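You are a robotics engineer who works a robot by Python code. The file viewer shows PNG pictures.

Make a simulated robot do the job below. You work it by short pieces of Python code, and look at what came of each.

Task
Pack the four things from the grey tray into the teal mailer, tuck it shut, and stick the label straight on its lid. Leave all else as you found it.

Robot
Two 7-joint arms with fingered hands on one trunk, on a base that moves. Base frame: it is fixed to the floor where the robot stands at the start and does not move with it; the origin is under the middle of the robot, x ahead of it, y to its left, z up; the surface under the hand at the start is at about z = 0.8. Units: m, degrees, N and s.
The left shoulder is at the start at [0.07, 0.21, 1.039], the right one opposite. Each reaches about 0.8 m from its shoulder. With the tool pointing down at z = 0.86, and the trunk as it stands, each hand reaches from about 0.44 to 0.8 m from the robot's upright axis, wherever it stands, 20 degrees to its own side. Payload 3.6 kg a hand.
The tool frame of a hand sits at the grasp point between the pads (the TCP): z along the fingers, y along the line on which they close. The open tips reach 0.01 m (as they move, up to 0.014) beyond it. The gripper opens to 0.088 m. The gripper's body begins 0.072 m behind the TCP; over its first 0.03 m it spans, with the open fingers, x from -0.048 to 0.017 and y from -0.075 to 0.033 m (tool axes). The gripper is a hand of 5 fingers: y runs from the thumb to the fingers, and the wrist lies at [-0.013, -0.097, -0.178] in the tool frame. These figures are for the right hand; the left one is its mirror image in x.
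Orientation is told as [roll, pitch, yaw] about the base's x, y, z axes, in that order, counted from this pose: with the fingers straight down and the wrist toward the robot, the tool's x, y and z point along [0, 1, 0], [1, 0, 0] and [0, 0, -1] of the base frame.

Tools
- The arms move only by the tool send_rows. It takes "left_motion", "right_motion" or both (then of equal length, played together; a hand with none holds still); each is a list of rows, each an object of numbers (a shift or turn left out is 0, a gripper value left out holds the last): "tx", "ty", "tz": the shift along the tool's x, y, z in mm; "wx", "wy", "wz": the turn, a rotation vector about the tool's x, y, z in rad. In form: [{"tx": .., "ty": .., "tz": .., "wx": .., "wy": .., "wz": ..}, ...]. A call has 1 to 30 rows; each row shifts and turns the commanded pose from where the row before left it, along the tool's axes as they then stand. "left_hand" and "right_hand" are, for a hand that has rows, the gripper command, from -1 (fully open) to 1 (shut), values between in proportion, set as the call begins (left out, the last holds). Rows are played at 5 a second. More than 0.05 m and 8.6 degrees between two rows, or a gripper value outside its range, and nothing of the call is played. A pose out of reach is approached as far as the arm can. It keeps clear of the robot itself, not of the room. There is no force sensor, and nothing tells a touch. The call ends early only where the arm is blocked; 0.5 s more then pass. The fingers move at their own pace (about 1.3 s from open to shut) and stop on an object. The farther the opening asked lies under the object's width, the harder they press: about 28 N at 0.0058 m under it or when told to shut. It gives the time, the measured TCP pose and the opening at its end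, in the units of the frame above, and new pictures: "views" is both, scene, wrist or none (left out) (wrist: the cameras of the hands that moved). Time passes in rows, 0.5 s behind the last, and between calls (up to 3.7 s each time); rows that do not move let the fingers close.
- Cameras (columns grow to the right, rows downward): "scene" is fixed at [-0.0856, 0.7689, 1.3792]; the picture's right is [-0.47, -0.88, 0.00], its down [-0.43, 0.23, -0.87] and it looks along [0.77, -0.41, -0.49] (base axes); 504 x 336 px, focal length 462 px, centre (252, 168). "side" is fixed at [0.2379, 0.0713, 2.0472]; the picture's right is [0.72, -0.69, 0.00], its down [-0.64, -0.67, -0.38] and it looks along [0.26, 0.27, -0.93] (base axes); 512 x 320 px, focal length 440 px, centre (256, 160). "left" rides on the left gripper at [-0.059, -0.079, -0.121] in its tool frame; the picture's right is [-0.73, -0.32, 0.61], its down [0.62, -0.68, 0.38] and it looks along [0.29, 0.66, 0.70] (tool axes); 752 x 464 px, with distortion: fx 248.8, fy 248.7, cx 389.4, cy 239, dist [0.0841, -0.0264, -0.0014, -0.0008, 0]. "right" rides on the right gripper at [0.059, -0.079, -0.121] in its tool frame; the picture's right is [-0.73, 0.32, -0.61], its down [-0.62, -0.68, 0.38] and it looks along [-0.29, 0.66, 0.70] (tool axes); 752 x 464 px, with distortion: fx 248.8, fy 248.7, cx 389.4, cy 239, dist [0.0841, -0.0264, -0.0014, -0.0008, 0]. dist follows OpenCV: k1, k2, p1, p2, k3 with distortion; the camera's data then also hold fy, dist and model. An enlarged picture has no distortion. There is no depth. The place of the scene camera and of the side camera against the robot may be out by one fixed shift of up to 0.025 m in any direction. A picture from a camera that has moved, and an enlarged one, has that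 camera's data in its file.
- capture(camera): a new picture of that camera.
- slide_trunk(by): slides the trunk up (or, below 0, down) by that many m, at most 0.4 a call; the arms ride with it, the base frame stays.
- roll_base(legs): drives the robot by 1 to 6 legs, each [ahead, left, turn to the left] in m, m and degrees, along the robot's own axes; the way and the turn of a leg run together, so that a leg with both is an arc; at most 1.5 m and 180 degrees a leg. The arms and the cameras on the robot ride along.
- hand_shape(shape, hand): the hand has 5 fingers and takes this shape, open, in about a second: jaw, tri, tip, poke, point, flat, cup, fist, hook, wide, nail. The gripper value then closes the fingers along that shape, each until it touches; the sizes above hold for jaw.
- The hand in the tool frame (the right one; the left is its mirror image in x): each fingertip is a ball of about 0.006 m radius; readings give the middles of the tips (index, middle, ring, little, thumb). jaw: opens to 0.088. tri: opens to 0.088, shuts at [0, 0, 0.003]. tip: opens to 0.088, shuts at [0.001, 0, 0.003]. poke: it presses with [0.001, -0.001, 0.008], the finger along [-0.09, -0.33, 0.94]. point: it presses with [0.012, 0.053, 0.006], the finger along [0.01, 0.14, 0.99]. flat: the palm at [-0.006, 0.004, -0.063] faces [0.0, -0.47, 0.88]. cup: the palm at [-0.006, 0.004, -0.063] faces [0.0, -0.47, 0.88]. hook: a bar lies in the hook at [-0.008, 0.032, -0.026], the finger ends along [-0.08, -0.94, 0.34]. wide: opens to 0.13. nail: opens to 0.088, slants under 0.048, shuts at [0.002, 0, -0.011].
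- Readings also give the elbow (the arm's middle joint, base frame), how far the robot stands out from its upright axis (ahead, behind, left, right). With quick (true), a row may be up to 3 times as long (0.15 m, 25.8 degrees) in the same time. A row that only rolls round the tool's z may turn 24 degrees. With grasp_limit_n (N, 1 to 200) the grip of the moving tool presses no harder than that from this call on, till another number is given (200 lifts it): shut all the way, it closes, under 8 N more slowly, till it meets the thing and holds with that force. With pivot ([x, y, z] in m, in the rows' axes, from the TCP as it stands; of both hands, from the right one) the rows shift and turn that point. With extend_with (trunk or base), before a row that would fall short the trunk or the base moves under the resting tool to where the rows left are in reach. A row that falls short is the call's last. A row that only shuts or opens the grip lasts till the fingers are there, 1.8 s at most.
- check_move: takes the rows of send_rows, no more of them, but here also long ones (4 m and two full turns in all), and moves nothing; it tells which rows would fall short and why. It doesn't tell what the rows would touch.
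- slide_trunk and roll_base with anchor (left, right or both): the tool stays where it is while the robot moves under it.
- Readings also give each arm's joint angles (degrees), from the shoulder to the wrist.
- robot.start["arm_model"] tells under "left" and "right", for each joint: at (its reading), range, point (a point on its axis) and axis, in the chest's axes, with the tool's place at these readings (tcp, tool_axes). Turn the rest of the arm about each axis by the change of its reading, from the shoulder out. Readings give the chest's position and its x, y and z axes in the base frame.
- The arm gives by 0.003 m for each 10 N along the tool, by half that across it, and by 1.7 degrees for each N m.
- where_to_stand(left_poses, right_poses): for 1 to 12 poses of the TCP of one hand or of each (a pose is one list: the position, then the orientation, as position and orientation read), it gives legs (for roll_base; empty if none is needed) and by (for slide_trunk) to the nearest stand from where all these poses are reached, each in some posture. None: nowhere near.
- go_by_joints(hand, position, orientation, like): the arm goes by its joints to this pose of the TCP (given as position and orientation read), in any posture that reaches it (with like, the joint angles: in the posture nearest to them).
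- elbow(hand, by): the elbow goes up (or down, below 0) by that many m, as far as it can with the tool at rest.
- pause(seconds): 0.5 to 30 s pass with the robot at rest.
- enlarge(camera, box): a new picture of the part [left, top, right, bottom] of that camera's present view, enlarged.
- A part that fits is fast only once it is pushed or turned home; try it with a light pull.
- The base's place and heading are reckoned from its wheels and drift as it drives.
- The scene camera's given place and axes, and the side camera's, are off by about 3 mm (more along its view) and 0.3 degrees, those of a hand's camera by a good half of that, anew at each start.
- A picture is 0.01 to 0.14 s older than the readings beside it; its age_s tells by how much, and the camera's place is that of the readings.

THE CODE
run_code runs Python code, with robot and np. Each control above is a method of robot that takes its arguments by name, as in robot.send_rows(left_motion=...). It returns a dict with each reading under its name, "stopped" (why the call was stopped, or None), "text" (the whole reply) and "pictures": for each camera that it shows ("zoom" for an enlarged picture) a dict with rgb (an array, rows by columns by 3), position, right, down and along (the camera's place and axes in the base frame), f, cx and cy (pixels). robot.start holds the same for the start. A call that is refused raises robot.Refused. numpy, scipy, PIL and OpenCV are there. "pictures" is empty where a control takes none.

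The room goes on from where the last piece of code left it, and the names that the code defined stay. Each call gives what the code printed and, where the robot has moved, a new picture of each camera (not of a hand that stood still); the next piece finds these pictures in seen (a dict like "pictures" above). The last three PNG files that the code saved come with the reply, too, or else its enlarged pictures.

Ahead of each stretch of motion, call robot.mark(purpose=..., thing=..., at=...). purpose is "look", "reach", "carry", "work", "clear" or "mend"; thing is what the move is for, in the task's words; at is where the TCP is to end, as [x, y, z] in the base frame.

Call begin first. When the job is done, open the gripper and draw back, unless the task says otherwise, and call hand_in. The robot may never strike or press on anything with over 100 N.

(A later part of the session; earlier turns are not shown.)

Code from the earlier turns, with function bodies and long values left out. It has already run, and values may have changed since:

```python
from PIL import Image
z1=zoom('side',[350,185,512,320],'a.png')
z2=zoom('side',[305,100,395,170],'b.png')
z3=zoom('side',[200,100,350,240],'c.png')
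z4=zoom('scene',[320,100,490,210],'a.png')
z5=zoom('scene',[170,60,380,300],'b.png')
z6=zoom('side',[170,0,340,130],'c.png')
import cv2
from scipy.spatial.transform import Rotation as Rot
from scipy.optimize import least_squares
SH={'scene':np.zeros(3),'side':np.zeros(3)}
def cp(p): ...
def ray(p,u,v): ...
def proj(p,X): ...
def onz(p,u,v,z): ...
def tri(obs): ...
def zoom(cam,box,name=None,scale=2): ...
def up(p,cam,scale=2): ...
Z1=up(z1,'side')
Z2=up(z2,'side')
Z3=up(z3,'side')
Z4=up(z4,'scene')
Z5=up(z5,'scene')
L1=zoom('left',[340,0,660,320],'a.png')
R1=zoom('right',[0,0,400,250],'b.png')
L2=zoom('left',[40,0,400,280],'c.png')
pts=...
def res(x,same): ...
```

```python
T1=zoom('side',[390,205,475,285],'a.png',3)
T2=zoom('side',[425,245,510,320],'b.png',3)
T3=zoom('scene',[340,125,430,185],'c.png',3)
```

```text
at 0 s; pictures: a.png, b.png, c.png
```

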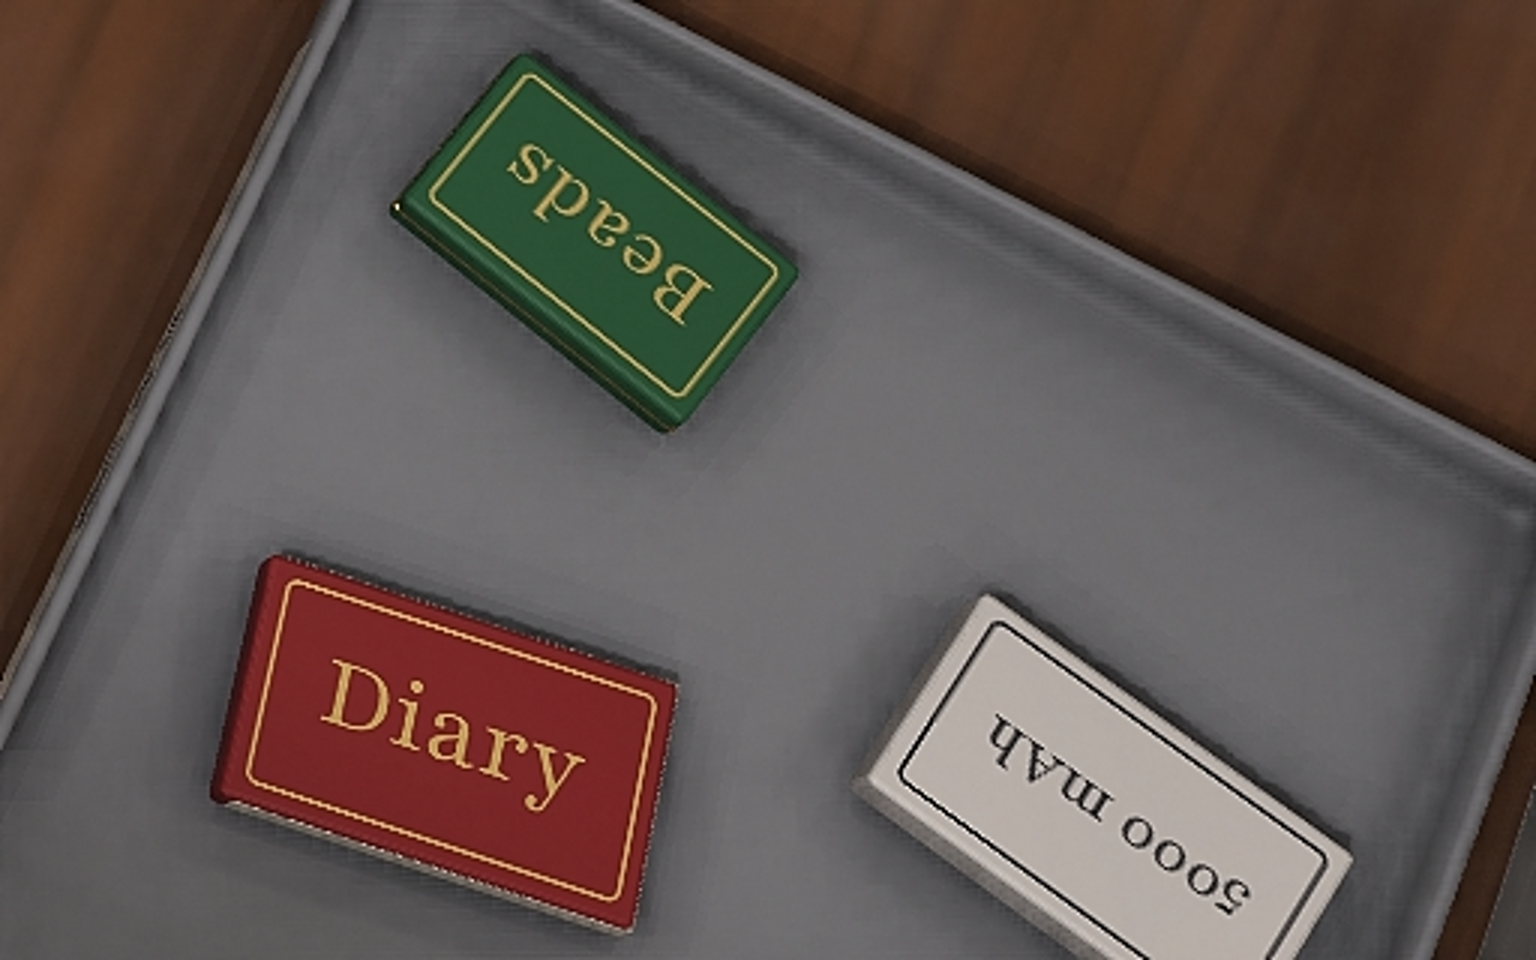

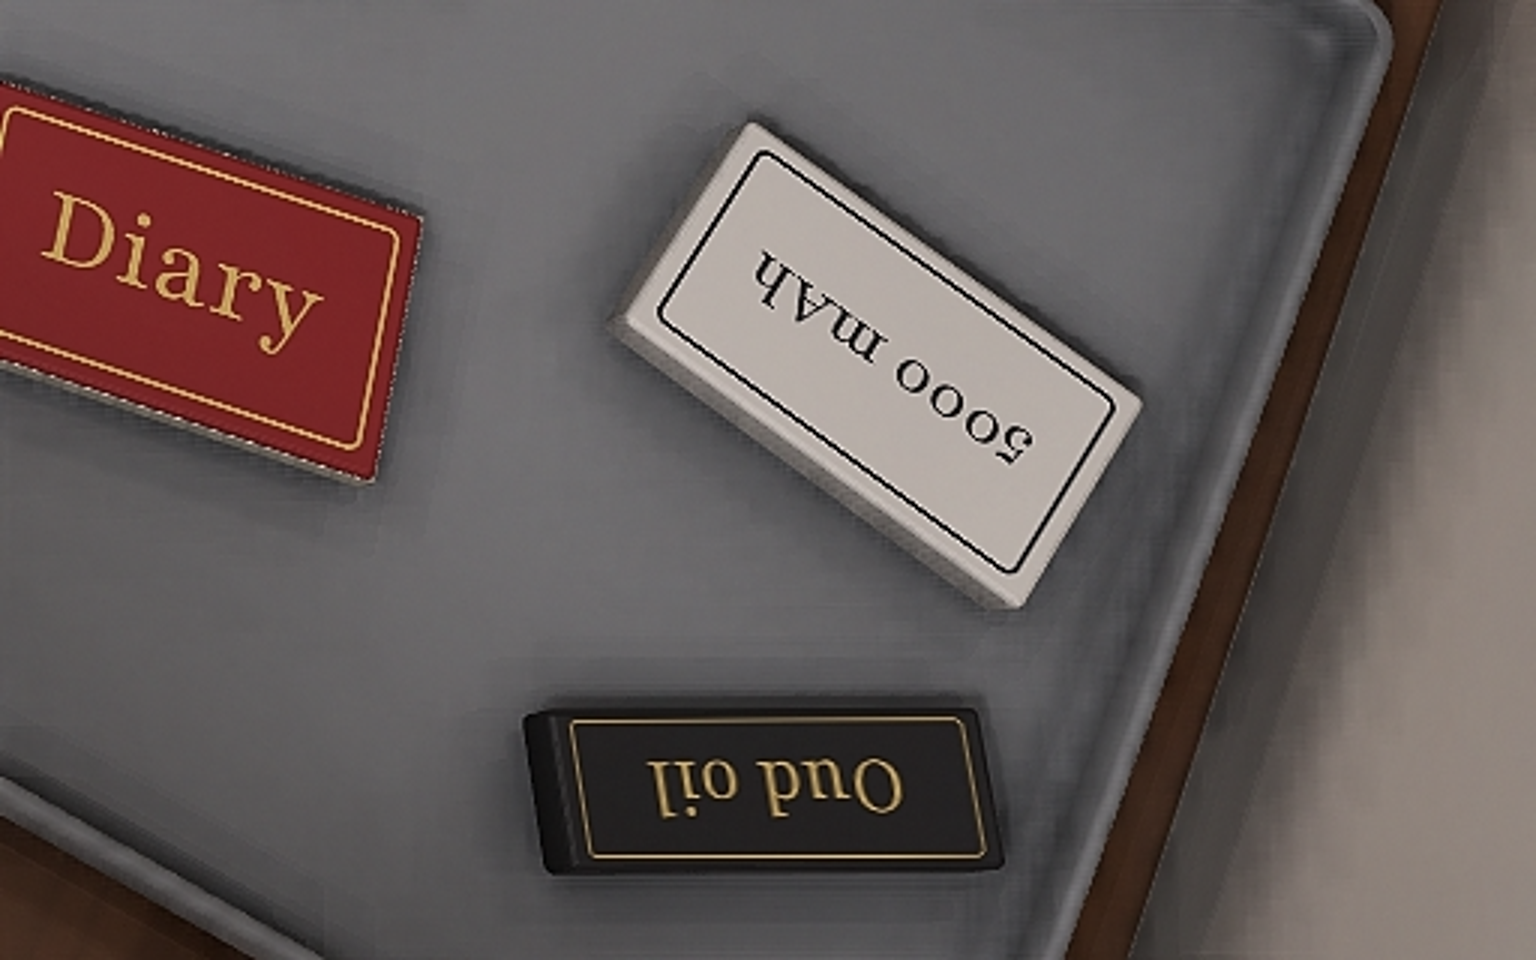

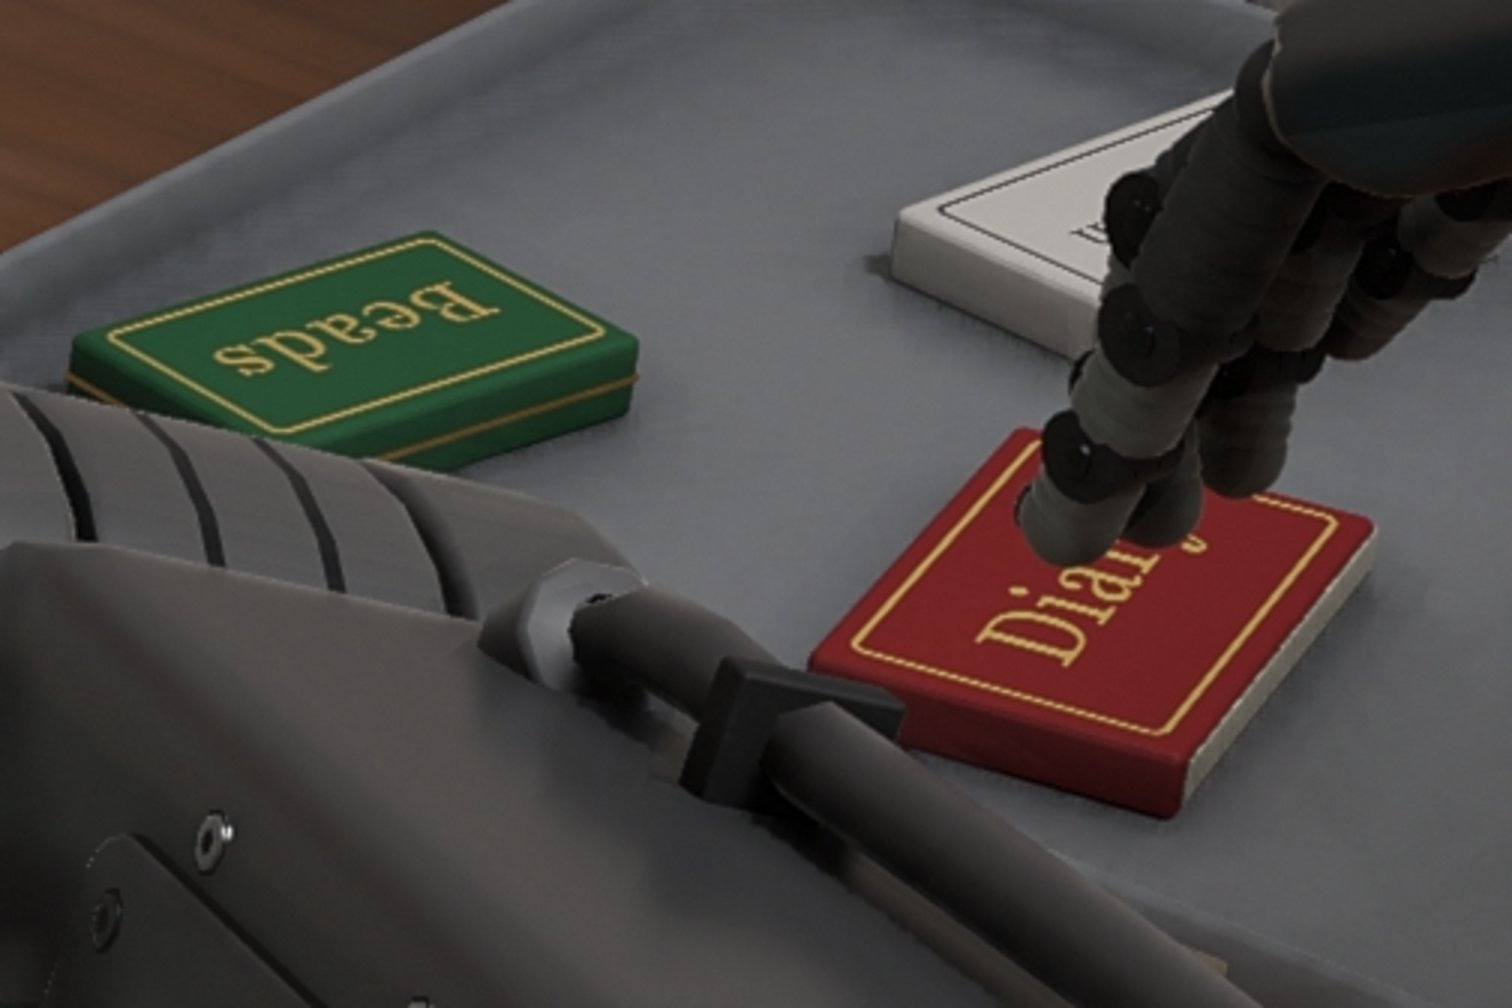

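```python
R0=np.array([[0,1,0],[1,0,0],[0,0,-1]],float).T
def Rrpy(o): return Rot.from_euler('xyz',o,degrees=True).as_matrix()@R0
def rpy(R): return Rot.from_matrix(R@R0.T).as_euler('xyz',degrees=True)
S=robot.start
def tips(r,h): return np.array(r[h+'_position'])+np.array(r[h+'_fingertips'])@Rrpy(r[h+'_orientation']).T
CAL={c:np.zeros(6) for c in ('scene','side','left','right')}
def axes(p):
    A=np.array([p['right'],p['down'],p['along']],float)
    c=CAL.get(p.get('cam'),np.zeros(6))
    if p.get('cam') in ('left','right'):
        return np.array(p['position'])+c[:3]@A, Rot.from_rotvec(c[3:]).as_matrix()@A
    return np.array(p['position'])+c[:3], Rot.from_rotvec(c[3:]).as_matrix()@A
def ray(p,u,v):
    if p.get('dist') is not None:
        K=np.array([[p['f'],0,p['cx']],[0,p.get('fy',p['f']),p['cy']],[0,0,1]])
        x,y=cv2.undistortPointsIter(np.array([[[u,v]]],float),K,np.array(p['dist']),None,None,(3,100,1e-9))[0,0]
    else:
        x=(u-p['cx'])/p['f'];y=(v-p['cy'])/p['f']
    o,A=axes(p);d=np.array([x,y,1])@A
    return o,d/np.linalg.norm(d)
def proj(p,X):
    o,A=axes(p)
    Y=(np.atleast_2d(np.array(X,float))-o)@A.T
    x=Y[:,0]/Y[:,2];y=Y[:,1]/Y[:,2]
    if p.get('dist') is not None:
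        k1,k2,p1,p2,k3=p['dist'];r2=x*x+y*y
        c=1+k1*r2+k2*r2*r2+k3*r2**3
        x,y=x*c+2*p1*x*y+p2*(r2+2*x*x),y*c+p1*(r2+2*y*y)+2*p2*x*y
    return np.stack([x*p['f']+p['cx'],y*p.get('fy',p['f'])+p['cy']],1)
pts.update({'b1':[(T1,527,72),(T3,105,335)],'b2':[(T1,780,270),(T3,428,237)],'b3':[(T1,680,399),(T3,609,330)],'b4':[(T1,427,198),(T3,278,437)],
'd1':[(T1,292,578),(T3,850,645)],'d2':[(T1,245,778),(T3,1163,736)],'d3':[(T1,617,903),(T3,1340,517)],'p1':[(T1,994,619),(T3,936,209)]})
known=[(T3,1068,522,tips(S,'right')[0]),(Z4,735,460,tips(S,'right')[4]),(Z5,628,573,tips(S,'left')[4]),(Z3,116,490,tips(S,'left')[4])]
def res(x):
    CAL['side']=x[:6]+np.r_[x[24:27],0,0,0];CAL['scene']=x[6:12]+np.r_[x[24:27],0,0,0];CAL['left']=x[12:18];CAL['right']=x[18:24]
    out=[];P={}
    for k,o in pts.items():
        X,_=tri(o);P[k]=X
        for ob in o:
            oo,d=ray(*ob);out+=list(np.cross(X-oo,d)/0.001)
    for p,u,v,X in known:
        oo,d=ray(p,u,v);out+=list(np.cross(X-oo,d)/0.002)
    out+=[(P['FRb'][2]-P['FLb'][2])/0.001,(P['FRt'][2]-P['FLt'][2])/0.001,(P['FRt'][2]-P['BRt'][2])/0.001,(P['BLt'][2]-P['FLt'][2])/0.001,(P['b1'][2]-P['b3'][2])/0.001]
    sg=np.r_[[.003]*3,[.004]*3,[.003]*3,[.004]*3,[.0015]*3,[.003]*3,[.0015]*3,[.003]*3,[.02]*3]
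    return np.array(out+list(x/sg))
s=least_squares(res,np.zeros(27),x_scale=1e-3,loss='soft_l1');res(s.x);print(CAL,np.sqrt(np.mean(s.fun**2)))
for k,o in pts.items(): print(k,*tri(o))
for p,u,v,X in known: print(proj(p,X),u,v)
def rect(p,cs,z):
    P=np.array([onz(p,u,v,z) for u,v in cs]);c=P.mean(0)
    a=(P[1]-P[0]+P[2]-P[3])/2;b=(P[0]-P[3]+P[1]-P[2])/2
    print('c',c,'len',round(np.linalg.norm(a),4),'wid',round(np.linalg.norm(b),4),'yaw',round(np.degrees(np.arctan2(a[1],a[0]))+90,1),round(np.degrees(np.arctan2(b[1],b[0])),1))
    return c
rect(T1,[(524,52),(802,268),(683,421),(402,202)],0.82)
rect(T1,[(270,553),(679,681),(632,927),(222,796)],0.82)
rect(T2,[(751,120),(1145,402),(1022,605),(622,320)],0.82)
rect(T2,[(552,709),(976,709),(1005,870),(576,872)],0.825)
for nm,u,v in (('trayBL',503,48),('trayBR',977,294),('trayFL',288,490)): print(nm,onz(Z1,u,v,0.82))
sd=up(S['pictures']['side'],'side',1)
for nm,u,v in (('tabFL',43,139),('tabBL',152,3),('tabF',250,246)): print(nm,onz(sd,u,v,0.80))
print('tab edge',onz(Z1,230,563,.8),onz(Z1,350,637,.8),onz(R1,0,0,.8),'right edge',onz(Z1,880,638,.8),onz(Z1,1022,190,.8))
```

```text
{'scene': array([ 0.0038, -0.0139, -0.0032, -0.0034,  0.0012,  0.0033]), 'side': array([ 0.0026, -0.015 , -0.0056, -0.0006, -0.0004, -0.0045]), 'left': array([-0.0014, -0.0015, -0.0006, -0.0004,  0.0003,  0.0051]), 'right': array([-0.0003, -0.0006,  0.001 ,  0.0015, -0.0006, -0.0003])} 0.5903078502677627
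FRt [0.4903 0.194  0.8855] [0.0004, 0.0005, 0.0009]
FRb [0.4908 0.1943 0.8028] [0.0005, 0.0002, 0.0006]
BRt [0.6401 0.2413 0.8875] [0.001, 0.0019, 0.0019]
FLt [0.417  0.4296 0.8859] [0.0009, 0.0011, 0.0017]
FLb [0.4162 0.4301 0.8032] [0.0018, 0.0018, 0.0005]
BLt [0.5675 0.478  0.8843] [0.001, 0.001]
lidL [0.571  0.4666 1.0392] [0.0004, 0.0002, 0.0004]
wingL [0.5489 0.5373 1.0053] [0.0002, 0.0001, 0.0002]
wingR [0.6606 0.1814 1.0063] [0.0006, 0.0006]
lidR [0.6391 0.252  1.0327] [0.0027, 0.0027]
prnt [0.7774 0.2073 0.8048] [0.0007, 0.0007]
inBR [0.6361 0.2511 0.8068] [0.0017, 0.0017]
b1 [ 0.7991 -0.0103  0.8199] [0.0001, 0.0001]
b2 [ 0.8036 -0.0817  0.8198] [0.0002, 0.0002]
b3 [ 0.762  -0.0842  0.82  ] [0.0, 0.0]
b4 [ 0.7582 -0.0129  0.8188] [0.0002, 0.0002]
d1 [ 0.666  -0.0477  0.8165] [0.0, 0.0]
d2 [ 0.6228 -0.069   0.8164] [0.0002, 0.0002]
d3 [ 0.6614 -0.145   0.8169] [0.0001, 0.0001]
p1 [ 0.7731 -0.1658  0.8192] [0.0, 0.0]
[[1071.5177  523.8651]] 1068 522
[[730.2311 457.4519]] 735 460
[[628.2483 570.2933]] 628 573
[[117.2641 487.3125]] 116 490
c [ 0.7802 -0.0473  0.82  ] len 0.0785 wid 0.0495 yaw 4.0 3.1
c [ 0.6622 -0.0954  0.82  ] len 0.094 wid 0.0575 yaw 27.8 27.7
c [ 0.7552 -0.2107  0.82  ] len 0.0943 wid 0.0539 yaw 7.2 6.5
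c [ 0.6663 -0.2456  0.825 ] len 0.0876 wid 0.0316 yaw 45.9 45.9
trayBL [0.8152 0.0401 0.82  ]
trayBR [ 0.8951 -0.2482  0.82  ]
trayFL [ 0.5221 -0.0394  0.82  ]
tabFL [0.1682 0.9353 0.8   ]
tabBL [0.7508 1.1156 0.8   ]
tabF [0.3985 0.2452 0.8   ]
tab edge [ 0.4727 -0.0443  0.8   ] [ 0.4912 -0.1174  0.8   ] [0.5476 0.4274 0.8   ] right edge [ 0.7033 -0.3248  0.8   ] [ 0.9789 -0.2364  0.8   ]
at 0 s; pictures: none, as the robot has not moved
```

```python
print(tri([(Z2,547,532),(R1,1338,280)]),tri([(Z2,767,326),(R1,1434,222)]),tri([(Z2,520,523),(R1,1321,259)]))
zl=tri([(Z2,547,532),(R1,1338,280)])[0][2]
LB=np.array([onz(Z2,u,v,zl+0.002) for u,v in [(491,174),(668,327),(428,554),(250,394)]]);print(LB)
print(np.linalg.norm(LB[0]-LB[1]),np.linalg.norm(LB[1]-LB[2]),np.degrees(np.arctan2(*(LB[1]-LB[2])[1::-1])))
PR=np.array([onz(Z2,u,v,zl) for u,v in [(498,88),(767,326),(547,532),(274,292)]]);print(PR)
print('bar',onz(Z2,275,326,zl),onz(Z2,512,531,zl))
# card
for a,b in (((Z5,254,44),(up(z6,'side') if False else z6,856,294)),): print('card top right',tri([a,b]))
print('card bottom',onz(z6,127,441,.803),onz(z6,825,481,.803))
AM=S['arm_model']
def fk(h,q,full=False):
    m=AM[h];R=np.eye(3);t=np.zeros(3);P=[];AX=[]
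    for i in range(7):
        a=np.array(m['axis'][i]);a=a/np.linalg.norm(a);p=np.array(m['point'][i])
        P.append(R@p+t);AX.append(R@a)
        Ri=Rot.from_rotvec(a*np.radians(q[i]-m['at'][i])).as_matrix()
        t=R@(p-Ri@p)+t;R=R@Ri
    T=R@np.array(m['tcp'])+t;RT=R@np.array(m['tool_axes']).T
    return (T,RT,np.array(P),np.array(AX)) if full else (T,RT)
def ik(h,p,R,q0,it=60):
    rg=np.array(AM[h]['range']);q=np.array(q0,float)
    for k in range(it):
        T,RT,P,AX=fk(h,q,True)
        e=np.r_[p-T,0.3*Rot.from_matrix(R@RT.T).as_rotvec()]
        if np.linalg.norm(e)<2e-4: break
        J=np.vstack([np.cross(AX,T-P).T,0.3*AX.T])
        w=np.ones(7)
        for _ in range(3):
            Jw=J*w;dq=w*(Jw.T@np.linalg.solve(Jw@Jw.T+2e-4*np.eye(6),e))
            bad=((q<=rg[:,0]+1e-6)&(dq<0))|((q>=rg[:,1]-1e-6)&(dq>0))
            if not bad.any(): break
            w[bad]=0
        dq=np.degrees(dq);m=np.abs(dq).max()
        if m>20: dq*=20/m
        q=np.clip(q+dq,rg[:,0],rg[:,1])
    return q,np.linalg.norm(e)
def tochest(p,R,st):
    Rb=Rot.from_euler('z',st[2],degrees=True).as_matrix()
    return Rb.T@(np.array(p)-np.array([st[0],st[1],st[3]])),Rb.T@R
rng=np.random.default_rng(0)
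def best(h,p,R,st,n=14):
    pc,Rc=tochest(p,R,st);rg=np.array(AM[h]['range']);out=[]
    for k in range(n):
        q0=rng.uniform(rg[:,0]*.7,rg[:,1]*.7) if k else AM[h]['at']
        q,e=ik(h,pc,Rc,q0,40)
        if e<1e-3: out.append((float(np.min(np.minimum(q-rg[:,0],rg[:,1]-q))),q,fk(h,q,True)[2][3]))
    out.sort(key=lambda a:-a[0]);return out
print(fk('right',S['right_joint angles']))
```

```text
(array([0.7793, 0.209 , 0.8709]), [0.0011, 0.0011]) (array([0.8813, 0.2065, 0.8766]), [0.0015, 0.0015]) (array([0.7738, 0.2169, 0.8743]), [0.0015, 0.0015])
[[0.8614 0.3036 0.8729]
 [0.8604 0.2274 0.8729]
 [0.7461 0.2288 0.8729]
 [0.7468 0.3051 0.8729]]
0.0762210670386016 0.11428370964186428 -0.706104531214379
[[0.8881 0.3235 0.8709]
 [0.8845 0.2057 0.8709]
 [0.7795 0.2079 0.8709]
 [0.7799 0.3246 0.8709]]
bar [0.7712 0.3162 0.8709] [0.7718 0.2158 0.8709]
card top right (array([1.2824, 0.1236, 0.8622]), [0.139, 0.139])
card bottom [0.4323 0.5037 0.803 ] [ 1.0024 -0.1176  0.803 ]
(array([ 0.4661,  0.0707, -0.1013]), array([[-0.0011,  1.    ,  0.0005],
       [ 1.    ,  0.0011,  0.001 ],
       [ 0.001 ,  0.0005, -1.    ]]))
at 0 s; pictures: none, as the robot has not moved
```

```python
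z6u=up(z6,'side',1) if z6['rgb'].shape[1]==1024 else z6
print(z6['f'],z6['rgb'].shape)
CAL_S=dict(CAL)
th=np.radians(17.4);F=np.array([np.cos(th),np.sin(th),0]);Lv=np.array([-np.sin(th),np.cos(th),0]);U=np.array([0,0,1.])
def fl(p): p=np.array(p);return np.array([p@F,p@Lv,p[2]])
def W(f,l,z): return f*F+l*Lv+z*U
for k in ('FRt','FLt','BRt','BLt','lidL','lidR','wingL','wingR','inBR'): print(k,fl(tri(pts[k])[0]))
zz=dict(z6);zz['cam']='side'
print('card',tri([(Z5,254,44),(zz,856,294)]),fl(tri([(Z5,254,44),(zz,856,294)])[0]),fl(onz(zz,127,441,.803)),fl(onz(Z5,3,610,.803)),fl(onz(Z5,300,445,.803)))
def Rz(a): return Rot.from_euler('z',a,degrees=True).as_matrix()
def Rax(ax,a): ax=np.array(ax,float);return Rot.from_rotvec(ax/np.linalg.norm(ax)*np.radians(a)).as_matrix()
def Rsup(yaw,pitch=0):
    z=Rz(yaw)@np.array([np.cos(np.radians(pitch)),0,-np.sin(np.radians(pitch))]);x=Rz(yaw)@np.array([0,-1,0.]);return np.array([x,np.cross(z,x),z]).T
poses={'diary':('right',[0.662,-0.095,0.815],Rrpy([0,0,28])),'beads':('right',[0.78,-0.047,0.815],Rrpy([0,0,4])),
'pb':('right',[0.755,-0.211,0.815],Rrpy([0,0,7])),'oil':('right',[0.666,-0.246,0.815],Rrpy([0,0,44])@Rax([0,1,0],-15)),
'place':('right',W(0.615,0.163,0.815),Rrpy([0,0,17.4])),'over':('right',W(0.58,0.1,0.93),Rrpy([0,0,17.4])),
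'wR':('right',W(0.66,0.0,0.98),Rrpy([0,-15,25])),'wL':('left',W(0.66,0.326,0.98),Rrpy([0,-15,10])),
'wR2':('right',W(0.58,0.07,0.98),Rrpy([0,-15,25])),'wL2':('left',W(0.58,0.256,0.98),Rrpy([0,-15,10])),
'flap':('right',W(0.65,0.163,1.1),Rrpy([0,-30,17.4])),'lidL':('left',W(0.55,0.2,0.89),Rrpy([0,0,0])),
'lab':('right',[0.758,0.267,0.873],Rsup(45)),'lab2':('right',W(0.56,0.163,0.92),Rsup(62,15))}
print(poses['oil'][2]@np.array([-0.013,-0.097,-0.178]))
for f,l,zt in ((0.04,0.11,1.04),(0.04,0.11,1.12),(0.06,0.1,1.16),(0.0,0.05,1.10)):
    p=W(f,l,0);st=(p[0],p[1],17.4,zt);print('stand',f,l,zt)
    for k,(h,p,R) in poses.items():
        b=best(h,p,R,st,8)
        print('  ',k,(round(b[0][0]),np.round(b[0][1]),np.round(b[0][2],2)) if b else None)
```

```text
1082.1 (320, 512, 3)
FRt [0.5259 0.0385 0.8855]
FLt [0.5264 0.2853 0.8859]
BRt [0.683  0.0388 0.8875]
BLt [0.6845 0.2864 0.8843]
lidL [0.6844 0.2745 1.0392]
lidR [0.6852 0.0493 1.0327]
wingL [0.6845 0.3486 1.0053]
wingR [ 0.6846 -0.0244  1.0063]
inBR [0.6821 0.0494 0.8068]
card (array([1.2875, 0.1132, 0.8575]), [0.1472, 0.1472]) [ 1.2625 -0.277   0.8575] [0.5613 0.3352 0.803 ] [0.7865 0.4912 0.803 ] [0.7911 0.2399 0.803 ]
[-0.0931 -0.0433  0.1753]
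stand 0.04 0.11 1.04
   diary (11, array([-55., 116.,  34.,  92.,  97., -30.,  12.]), array([ 0.2 , -0.48,  0.06]))
   beads (35, array([  94.,   45., -109.,   58.,   81.,  -46.,   35.]), array([ 0.31, -0.41,  0.01]))
   pb (22, array([ 93.,   9., 106.,  56., -68., -59., -66.]), array([ 0.37, -0.29,  0.01]))
   oil (29, array([-37., 116.,  -0.,  80., -28.,  23., 114.]), array([ 0.17, -0.49,  0.09]))
   place (16, array([ 100.,    6., -112.,   84., -116.,   65.,  -90.]), array([ 0.37, -0.22,  0.04]))
   over (8, array([ 113.,   21., -105.,  101., -107.,   73.,  -96.]), array([ 0.34, -0.3 ,  0.11]))
   wR (24, array([ 115.,   37., -107.,  100., -118.,   57., -112.]), array([ 0.31, -0.38,  0.1 ]))
   wL (28, array([ 113.,   53., -105.,  101.,   66.,  -53.,   52.]), array([0.26, 0.44, 0.07]))
   wR2 (13, array([ 119.,   31., -106.,  114., -120.,   68.,  -95.]), array([ 0.31, -0.35,  0.13]))
   wL2 (9, array([-39., 138.,  46., 121.,  63., -47.,  83.]), array([0.24, 0.4 , 0.17]))
   flap (9, array([ 125.,    9., -104.,   86.,   58.,  -72.,   87.]), array([ 0.32, -0.23,  0.17]))
   lidL (19, array([ 108.,   42., -106.,  117.,   67.,  -62.,   66.]), array([0.3 , 0.4 , 0.07]))
   lab (48, array([  84.,   25.,  -94.,   64., -110.,   31.,   23.]), array([ 0.36, -0.31, -0.03]))
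   lab2 (18, array([  93.,   28.,  -89.,  113., -114.,   63.,   47.]), array([ 0.35, -0.33,  0.01]))
stand 0.04 0.11 1.12
   diary (40, array([ 60.,  69., -73.,  87.,  74., -41.,  10.]), array([ 0.19, -0.49, -0.06]))
   beads (40, array([ 79.,  42., -97.,  51.,  72., -41.,  34.]), array([ 0.31, -0.4 , -0.05]))
   pb (24, array([ 47.,  48., -24.,  50.,  53., -57.,  -7.]), array([ 0.25, -0.43, -0.13]))
   oil (35, array([ 26.,  73., -31.,  75., -92.,  44., 137.]), array([ 0.14, -0.5 , -0.08]))
   place (22, array([  93.,    3., -118.,   80., -124.,   59.,  -85.]), array([ 0.38, -0.2 ,  0.  ]))
   over (13, array([ 107.,   20., -112.,  103., -117.,   68.,  -88.]), array([ 0.36, -0.29,  0.07]))
   wR (29, array([ 109.,   37., -114.,  102., -130.,   52., -102.]), array([ 0.32, -0.37,  0.07]))
   wL (14, array([ 65.,  50., -55., 104.,  45., -67.,  41.]), array([ 0.27,  0.43, -0.08]))
   wR2 (15, array([ 112.,   30., -114.,  117., -133.,   66.,  -84.]), array([ 0.33, -0.34,  0.09]))
   wL2 (2, array([-43., 145.,  34., 123.,  42., -42., 106.]), array([0.26, 0.37, 0.17]))
   flap (9, array([ 119.,    9., -109.,   93., -131.,   72.,  -83.]), array([ 0.34, -0.23,  0.14]))
   lidL (8, array([  73.,   43.,  -80.,  116., -133.,   73., -122.]), array([ 0.3 ,  0.4 , -0.07]))
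   lab (44, array([  71.,   21.,  -83.,   57., -118.,   28.,   17.]), array([ 0.35, -0.3 , -0.09]))
   lab2 (21, array([  82.,   28.,  -92.,  112., -126.,   60.,   48.]), array([ 0.35, -0.33, -0.04]))
stand 0.06 0.1 1.16
   diary (33, array([ 29.,  63., -39.,  90.,  62., -48.,   8.]), array([ 0.17, -0.48, -0.13]))
   beads (34, array([  74.,   44.,  -94.,   57., -117.,   40., -138.]), array([ 0.3 , -0.4 , -0.07]))
   pb (18, array([ 36.,  35.,   7.,  55.,  32., -63., -16.]), array([ 0.24, -0.39, -0.19]))
   oil (54, array([ 66.,  80., -93.,  78., 107., -24., -46.]), array([ 0.14, -0.51, -0.04]))
   place (22, array([  89.,    1., -121.,   79., -128.,   59.,  -79.]), array([ 0.38, -0.19, -0.02]))
   over (13, array([ 104.,   17., -115.,  105., -122.,   68.,  -80.]), array([ 0.36, -0.28,  0.06]))
   wR (26, array([ 106.,   36., -117.,  107., -138.,   53.,  -93.]), array([ 0.33, -0.37,  0.06]))
   wL (36, array([ 101.,   58., -110.,  108.,   45.,  -45.,   66.]), array([0.26, 0.45, 0.03]))
   wR2 (13, array([ 110.,   27., -117.,  120., -140.,   68.,  -76.]), array([ 0.34, -0.33,  0.08]))
   wL2 (1, array([ 51.,  50., -51., 128.,  31., -80.,  55.]), array([ 0.25,  0.43, -0.12]))
   flap (6, array([ 117.,    7., -112.,   98., -135.,   75.,  -75.]), array([ 0.35, -0.22,  0.13]))
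   lidL (19, array([  85.,   46., -102.,  120.,   44.,  -62.,   71.]), array([ 0.3 ,  0.41, -0.03]))
   lab (36, array([  66.,   21.,  -82.,   59., -128.,   27.,   24.]), array([ 0.34, -0.3 , -0.12]))
   lab2 (23, array([ 104.,   17., -124.,  113.,   46.,  -39., -102.]), array([ 0.36, -0.28,  0.05]))
stand 0.0 0.05 1.1
   diary (34, array([  92.,   59., -113.,   85.,   77.,  -34.,   25.]), array([ 0.25, -0.46, -0.01]))
   beads (26, array([  87.,   28., -114.,   39.,  -92.,   39., -146.]), array([ 0.35, -0.33, -0.03]))
   pb (34, array([ 69.,  51., -70.,  50.,  71., -47.,  11.]), array([ 0.27, -0.43, -0.07]))
   oil (21, array([ 27.,  57., -14.,  80.,  65., -60., -34.]), array([ 0.17, -0.47, -0.14]))
   place (15, array([ 80.,  -7., -97.,  55.,  49., -66.,  74.]), array([ 0.36, -0.14, -0.05]))
   over (13, array([ 105.,    8., -108.,   84., -111.,   68.,  -96.]), array([ 0.37, -0.22,  0.07]))
   wR (31, array([ 110.,   23., -115.,   87.,   58.,  -50.,   76.]), array([ 0.35, -0.31,  0.09]))
   wL (12, array([ 59.,  44., -37.,  90.,  47., -69.,  20.]), array([ 0.28,  0.41, -0.1 ]))
   wR2 (17, array([ 111.,   18., -110.,  101., -127.,   64.,  -90.]), array([ 0.35, -0.28,  0.1 ]))
   wL2 (14, array([ -46.,  133.,   38.,  114., -127.,   37.,  -98.]), array([0.24, 0.42, 0.14]))
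   flap (14, array([ 116.,   -4., -107.,   70., -127.,   67.,  -92.]), array([ 0.35, -0.16,  0.12]))
   lidL (31, array([ 103.,   48., -112.,  109.,   63.,  -50.,   57.]), array([0.29, 0.42, 0.04]))
   lab (22, array([  75.,    0.,  -78.,   24., -101.,   28.,   -8.]), array([ 0.37, -0.18, -0.08]))
   lab2 (24, array([  87.,   15.,  -94.,   96.,   61.,  -57., -135.]), array([ 0.37, -0.26, -0.02]))
at 0 s; pictures: none, as the robot has not moved
```

```python
from scipy.spatial.transform import Slerp
from scipy.interpolate import CubicSpline, PchipInterpolator
ST={'r':S}
CMD={h:(np.array(S[h+'_position']),Rrpy(S[h+'_orientation'])) for h in ('left','right')}
def meas(h,r=None):
    r=r or ST['r'];return np.array(r[h+'_position']),Rrpy(r[h+'_orientation'])
def rows_from(p,R,poses):
    rows=[]
    for p2,R2 in poses:
        t=R.T@(np.array(p2)-p)*1000;w=Rot.from_matrix(R.T@R2).as_rotvec()
        rows.append(dict(tx=float(t[0]),ty=float(t[1]),tz=float(t[2]),wx=float(w[0]),wy=float(w[1]),wz=float(w[2])))
        p,R=np.array(p2),R2
    return rows
def chk(h,poses,start=None):
    p,R=start or CMD[h]
    return robot.check_move(**{h+'_motion':rows_from(p,R,poses)})['text']
def as_if(p,R,st):
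    pc,Rc=tochest(p,R,st);return pc+np.array([0.002,0.001,1.04]),Rc
def seq_for(st,names):
    out=[]
    for n in names:
        h,p,R=poses[n];out.append(as_if(p,R,st))
    return out
p=W(0.02,0.11,0);st=(p[0],p[1],17.4,1.11)
for names in (['diary','over','place','over','pb','over'],['beads','over','oil','over'],['over','wR','wR2','flap','lab','lab2']):
    print(names,chk('right',seq_for(st,names)),'\n')
# families
for n in ('diary','beads','pb','oil','place','lab','lab2'):
    h,pp,R=poses[n];b=best(h,pp,R,st,30)
    print(n)
    for m,q,e in b:
        if q[5]>0 and q[0]>30 and q[2]<0 and q[4]<0: print('   ',round(m),np.round(q),np.round(e,2))
```

```text
['diary', 'over', 'place', 'over', 'pb', 'over'] right hand would fall short: row 5 (row 5: joint 7 at its end (1 is at the shoulder); short by 0.025 m and 0.0 degrees; another posture of the arm reaches the last pose; with extend_with the robot looks for a place from which the rows are in reach)
right fingertips at the last pose, as now bent (base frame): [[0.61, -0.005, 0.858], [0.611, -0.019, 0.857], [0.611, -0.033, 0.86], [0.609, -0.046, 0.876], [0.511, -0.01, 0.859]] 

['beads', 'over', 'oil', 'over'] right hand would fall short: row 3, 4 (row 3: joint 3, 7 at its end (1 is at the shoulder); short by 0.119 m and 7.0 degrees; another posture of the arm reaches the last pose; with extend_with the robot looks for a place from which the rows are in reach)
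right fingertips at the last pose, as now bent (base frame): [[0.61, -0.005, 0.858], [0.611, -0.019, 0.857], [0.611, -0.033, 0.86], [0.609, -0.046, 0.876], [0.511, -0.01, 0.859]] 

['over', 'wR', 'wR2', 'flap', 'lab', 'lab2'] every row is in reach
right fingertips at the last pose, as now bent (base frame): [[0.537, 0.042, 0.802], [0.527, 0.052, 0.801], [0.516, 0.06, 0.801], [0.496, 0.059, 0.807], [0.55, 0.063, 0.898]] 

diary
    3 [ 103.   62. -131.   83.  -86.   25. -169.] [ 0.23 -0.47  0.02]
beads
    19 [  87.   35. -117.   41.  -87.   35. -153.] [ 0.33 -0.37 -0.03]
    17 [  77.   37.  -86.   41. -109.   45. -155.] [ 0.33 -0.37 -0.06]
    16 [  91.   32. -131.   41.  -74.   31. -154.] [ 0.34 -0.36 -0.01]
    12 [  68.   34.  -60.   41. -127.   52. -160.] [ 0.32 -0.36 -0.09]
    10 [  65.   33.  -51.   41. -133.   54. -162.] [ 0.32 -0.36 -0.1 ]
    3 [  95.   29. -144.   41.  -59.   27. -158.] [ 0.35 -0.35 -0.  ]
pb
oil
place
    23 [  93.    3. -117.   75. -121.   58.  -90.] [ 0.38 -0.2   0.  ]
    1 [  61.    4.  -70.   75. -155.   80. -116.] [ 0.34 -0.21 -0.14]
    0 [ 110.  -13. -147.   75.  -98.   36.  -79.] [ 0.36 -0.13  0.08]
lab
    40 [  78.   17.  -95.   48. -101.   23.    9.] [ 0.36 -0.27 -0.07]
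    40 [  73.   17.  -83.   47. -109.   28.    6.] [ 0.36 -0.27 -0.09]
    39 [  69.   16.  -73.   47. -115.   31.    3.] [ 0.35 -0.27 -0.1 ]
    17 [  54.    2.  -20.   48. -147.   48.  -19.] [ 0.33 -0.21 -0.16]
    16 [  54.    2.  -19.   47. -148.   48.  -19.] [ 0.33 -0.21 -0.16]
    11 [  53.   -1.  -12.   47. -153.   50.  -23.] [ 0.33 -0.2  -0.16]
    9 [  93.   10. -138.   48.  -39.    7.  -14.] [ 0.38 -0.25 -0.01]
lab2
    23 [  83.   27.  -92.  108. -123.   58.   45.] [ 0.35 -0.32 -0.03]
    22 [ 112.   18. -125.  108. -117.   33.   64.] [ 0.35 -0.28  0.09]
    11 [  68.   25.  -74.  108. -128.   70.   35.] [ 0.34 -0.32 -0.1 ]
    6 [  61.   23.  -66.  108. -132.   75.   30.] [ 0.33 -0.31 -0.13]
    0 [  55.   20.  -58.  108. -136.   81.   25.] [ 0.32 -0.29 -0.16]
at 0 s; pictures: scene, side
```

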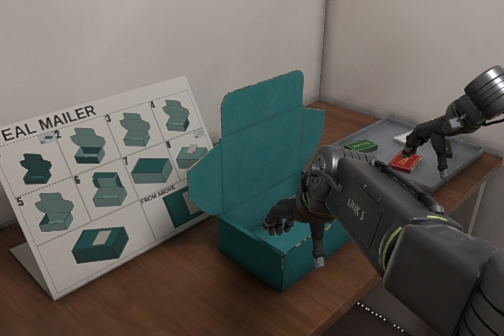

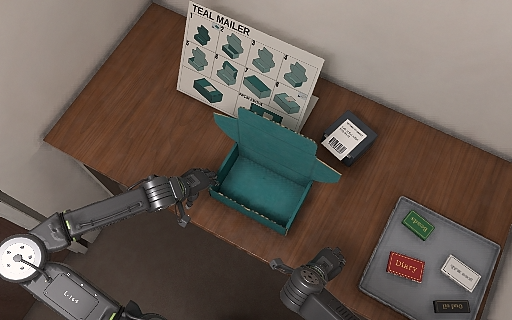

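```python
a=zoom('side',[0,130,300,320],'a.png',2)
b=zoom('right',[300,200,752,464],'b.png',1)
c=zoom('scene',[250,170,504,336],'c.png',2)
for uv in ((5,165),(100,190),(60,235)):
    print(uv,[fl(onz(sd,*uv,z)) for z in (0,0.4,0.75)])
```

```text
(5, 165) [array([0.3613, 1.4727, 0.    ]), array([0.3387, 1.1806, 0.4   ]), array([0.3191, 0.925 , 0.75  ])]
(100, 190) [array([0.4795, 0.9765, 0.    ]), array([0.4338, 0.7816, 0.4   ]), array([0.3939, 0.6111, 0.75  ])]
(60, 235) [array([0.2092, 1.0101, 0.    ]), array([0.2165, 0.8087, 0.4   ]), array([0.2228, 0.6324, 0.75  ])]
at 0 s; pictures: a.png, b.png, c.png
```

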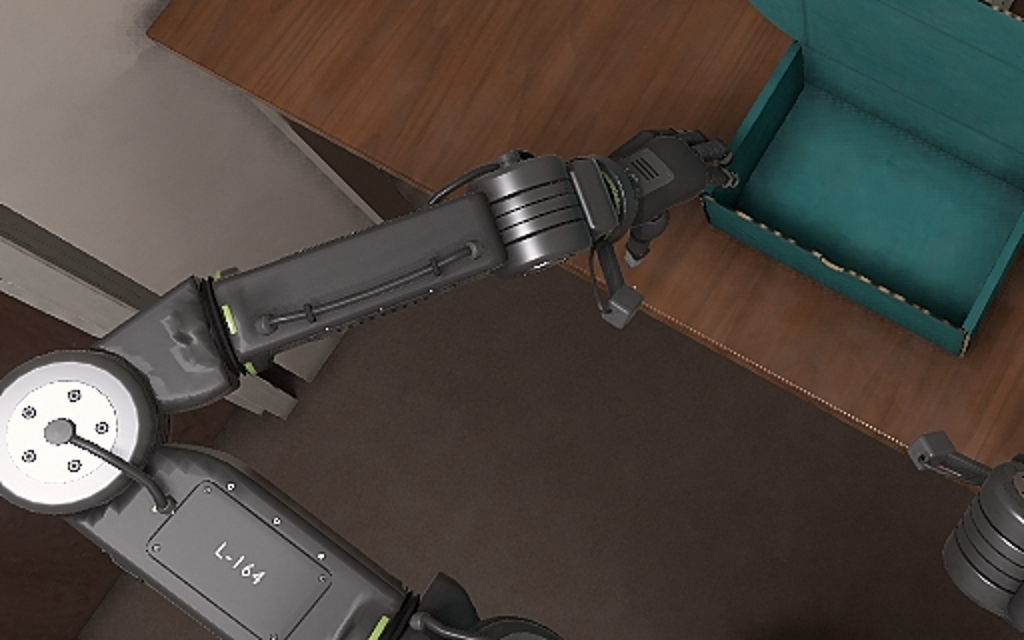

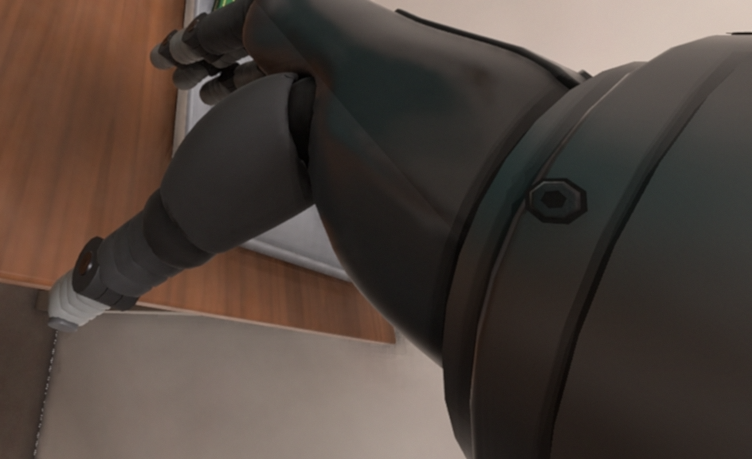

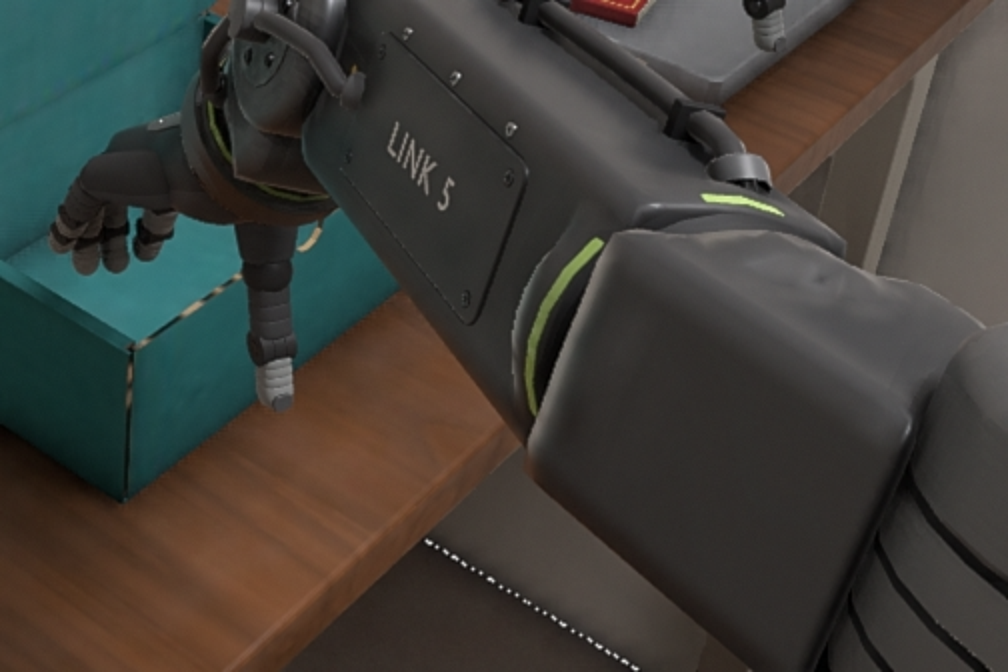

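```python
def show(r):
    ST['r']=r
    print('t',r['t'],'stopped',r['stopped'],'base',r['robot x, y, heading'],'chest z',r['chest position'][2])
    for h in ('left','right'):
        print(h,r[h+'_position'],fl(r[h+'_position']),r[h+'_orientation'],'w',r[h+'_width'],'q',r[h+'_joint angles'],'elb',fl(r[h+'_elbow']))
def sync(h): CMD[h]=meas(h)
print(chk('right',[as_if(*CMD['right'],(st[0],st[1],17.4,1.04))]))
robot.mark(purpose='reach',thing='diary in the grey tray',at=[0.662,-0.095,0.815])
r=robot.roll_base(legs=[[0.0,0.111,17.4]],anchor='right')
show(r);print(r['text']);sync('left');sync('right')
R1b=zoom('right',[0,0,400,250],'a.png')
```

```text
every row is in reach
right fingertips at the last pose, as now bent (base frame): [[0.498, -0.191, 0.936], [0.495, -0.205, 0.935], [0.49, -0.218, 0.938], [0.485, -0.23, 0.954], [0.402, -0.166, 0.937]]
t 3.2 stopped None base [-0.0135, 0.112, 17.8] chest z 1.0401
left [0.2297, 0.6238, 0.9206] [0.4057 0.5266 0.9206] [-0.1, 0.2, 17.7] w 0.0876 q [41.3, 115.9, -42.4, 128.0, 90.6, -45.6, 26.7] elb [0.0259 0.6061 1.1398]
right [0.4689, 0.0744, 0.9389] [ 0.4697 -0.0692  0.9389] [0.2, 0.1, 0.3] w 0.0875 q [129.1, 50.8, -116.9, 131.7, -106.2, 80.6, -82.6] elb [ 0.2658 -0.319   1.1629]
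t: 3.2
left_position: [0.2297, 0.6238, 0.9206]
left_orientation: [-0.1, 0.2, 17.7]
left_width: 0.0876
left_shape: jaw
left_fingertips: [[-0.0051, 0.0485, 0.0025], [0.009, 0.0498, 0.0032], [0.0234, 0.0499, 0.0002], [0.036, 0.0486, -0.0157], [-0.0005, -0.0503, 0.0012]]
left_joint angles: [41.3, 115.9, -42.4, 128.0, 90.6, -45.6, 26.7]
left_elbow: [-0.1565, 0.5861, 1.1398]
right_position: [0.4689, 0.0744, 0.9389]
right_orientation: [0.2, 0.1, 0.3]
right_width: 0.0875
right_shape: jaw
right_fingertips: [[0.0048, 0.0488, 0.0028], [-0.0093, 0.0501, 0.0027], [-0.0235, 0.0504, -0.0005], [-0.0361, 0.048, -0.016], [-0.0001, -0.0493, 0.0008]]
right_joint angles: [129.1, 50.8, -116.9, 131.7, -106.2, 80.6, -82.6]
right_elbow: [0.349, -0.2249, 1.1629]
trunk travel left (down, up): [-0.575, 0.365]
robot x, y, heading: [-0.0135, 0.112, 17.8]
stands out: [0.512, 0.267, 0.565, 0.503]
chest position: [-0.015, 0.1123, 1.0401]
chest axes: [[0.9534, 0.3018, -0.0008], [-0.3018, 0.9534, -0.0001], [0.0008, 0.0003, 1.0]]
at 3 s; pictures: scene, right, left, side, a.png
```

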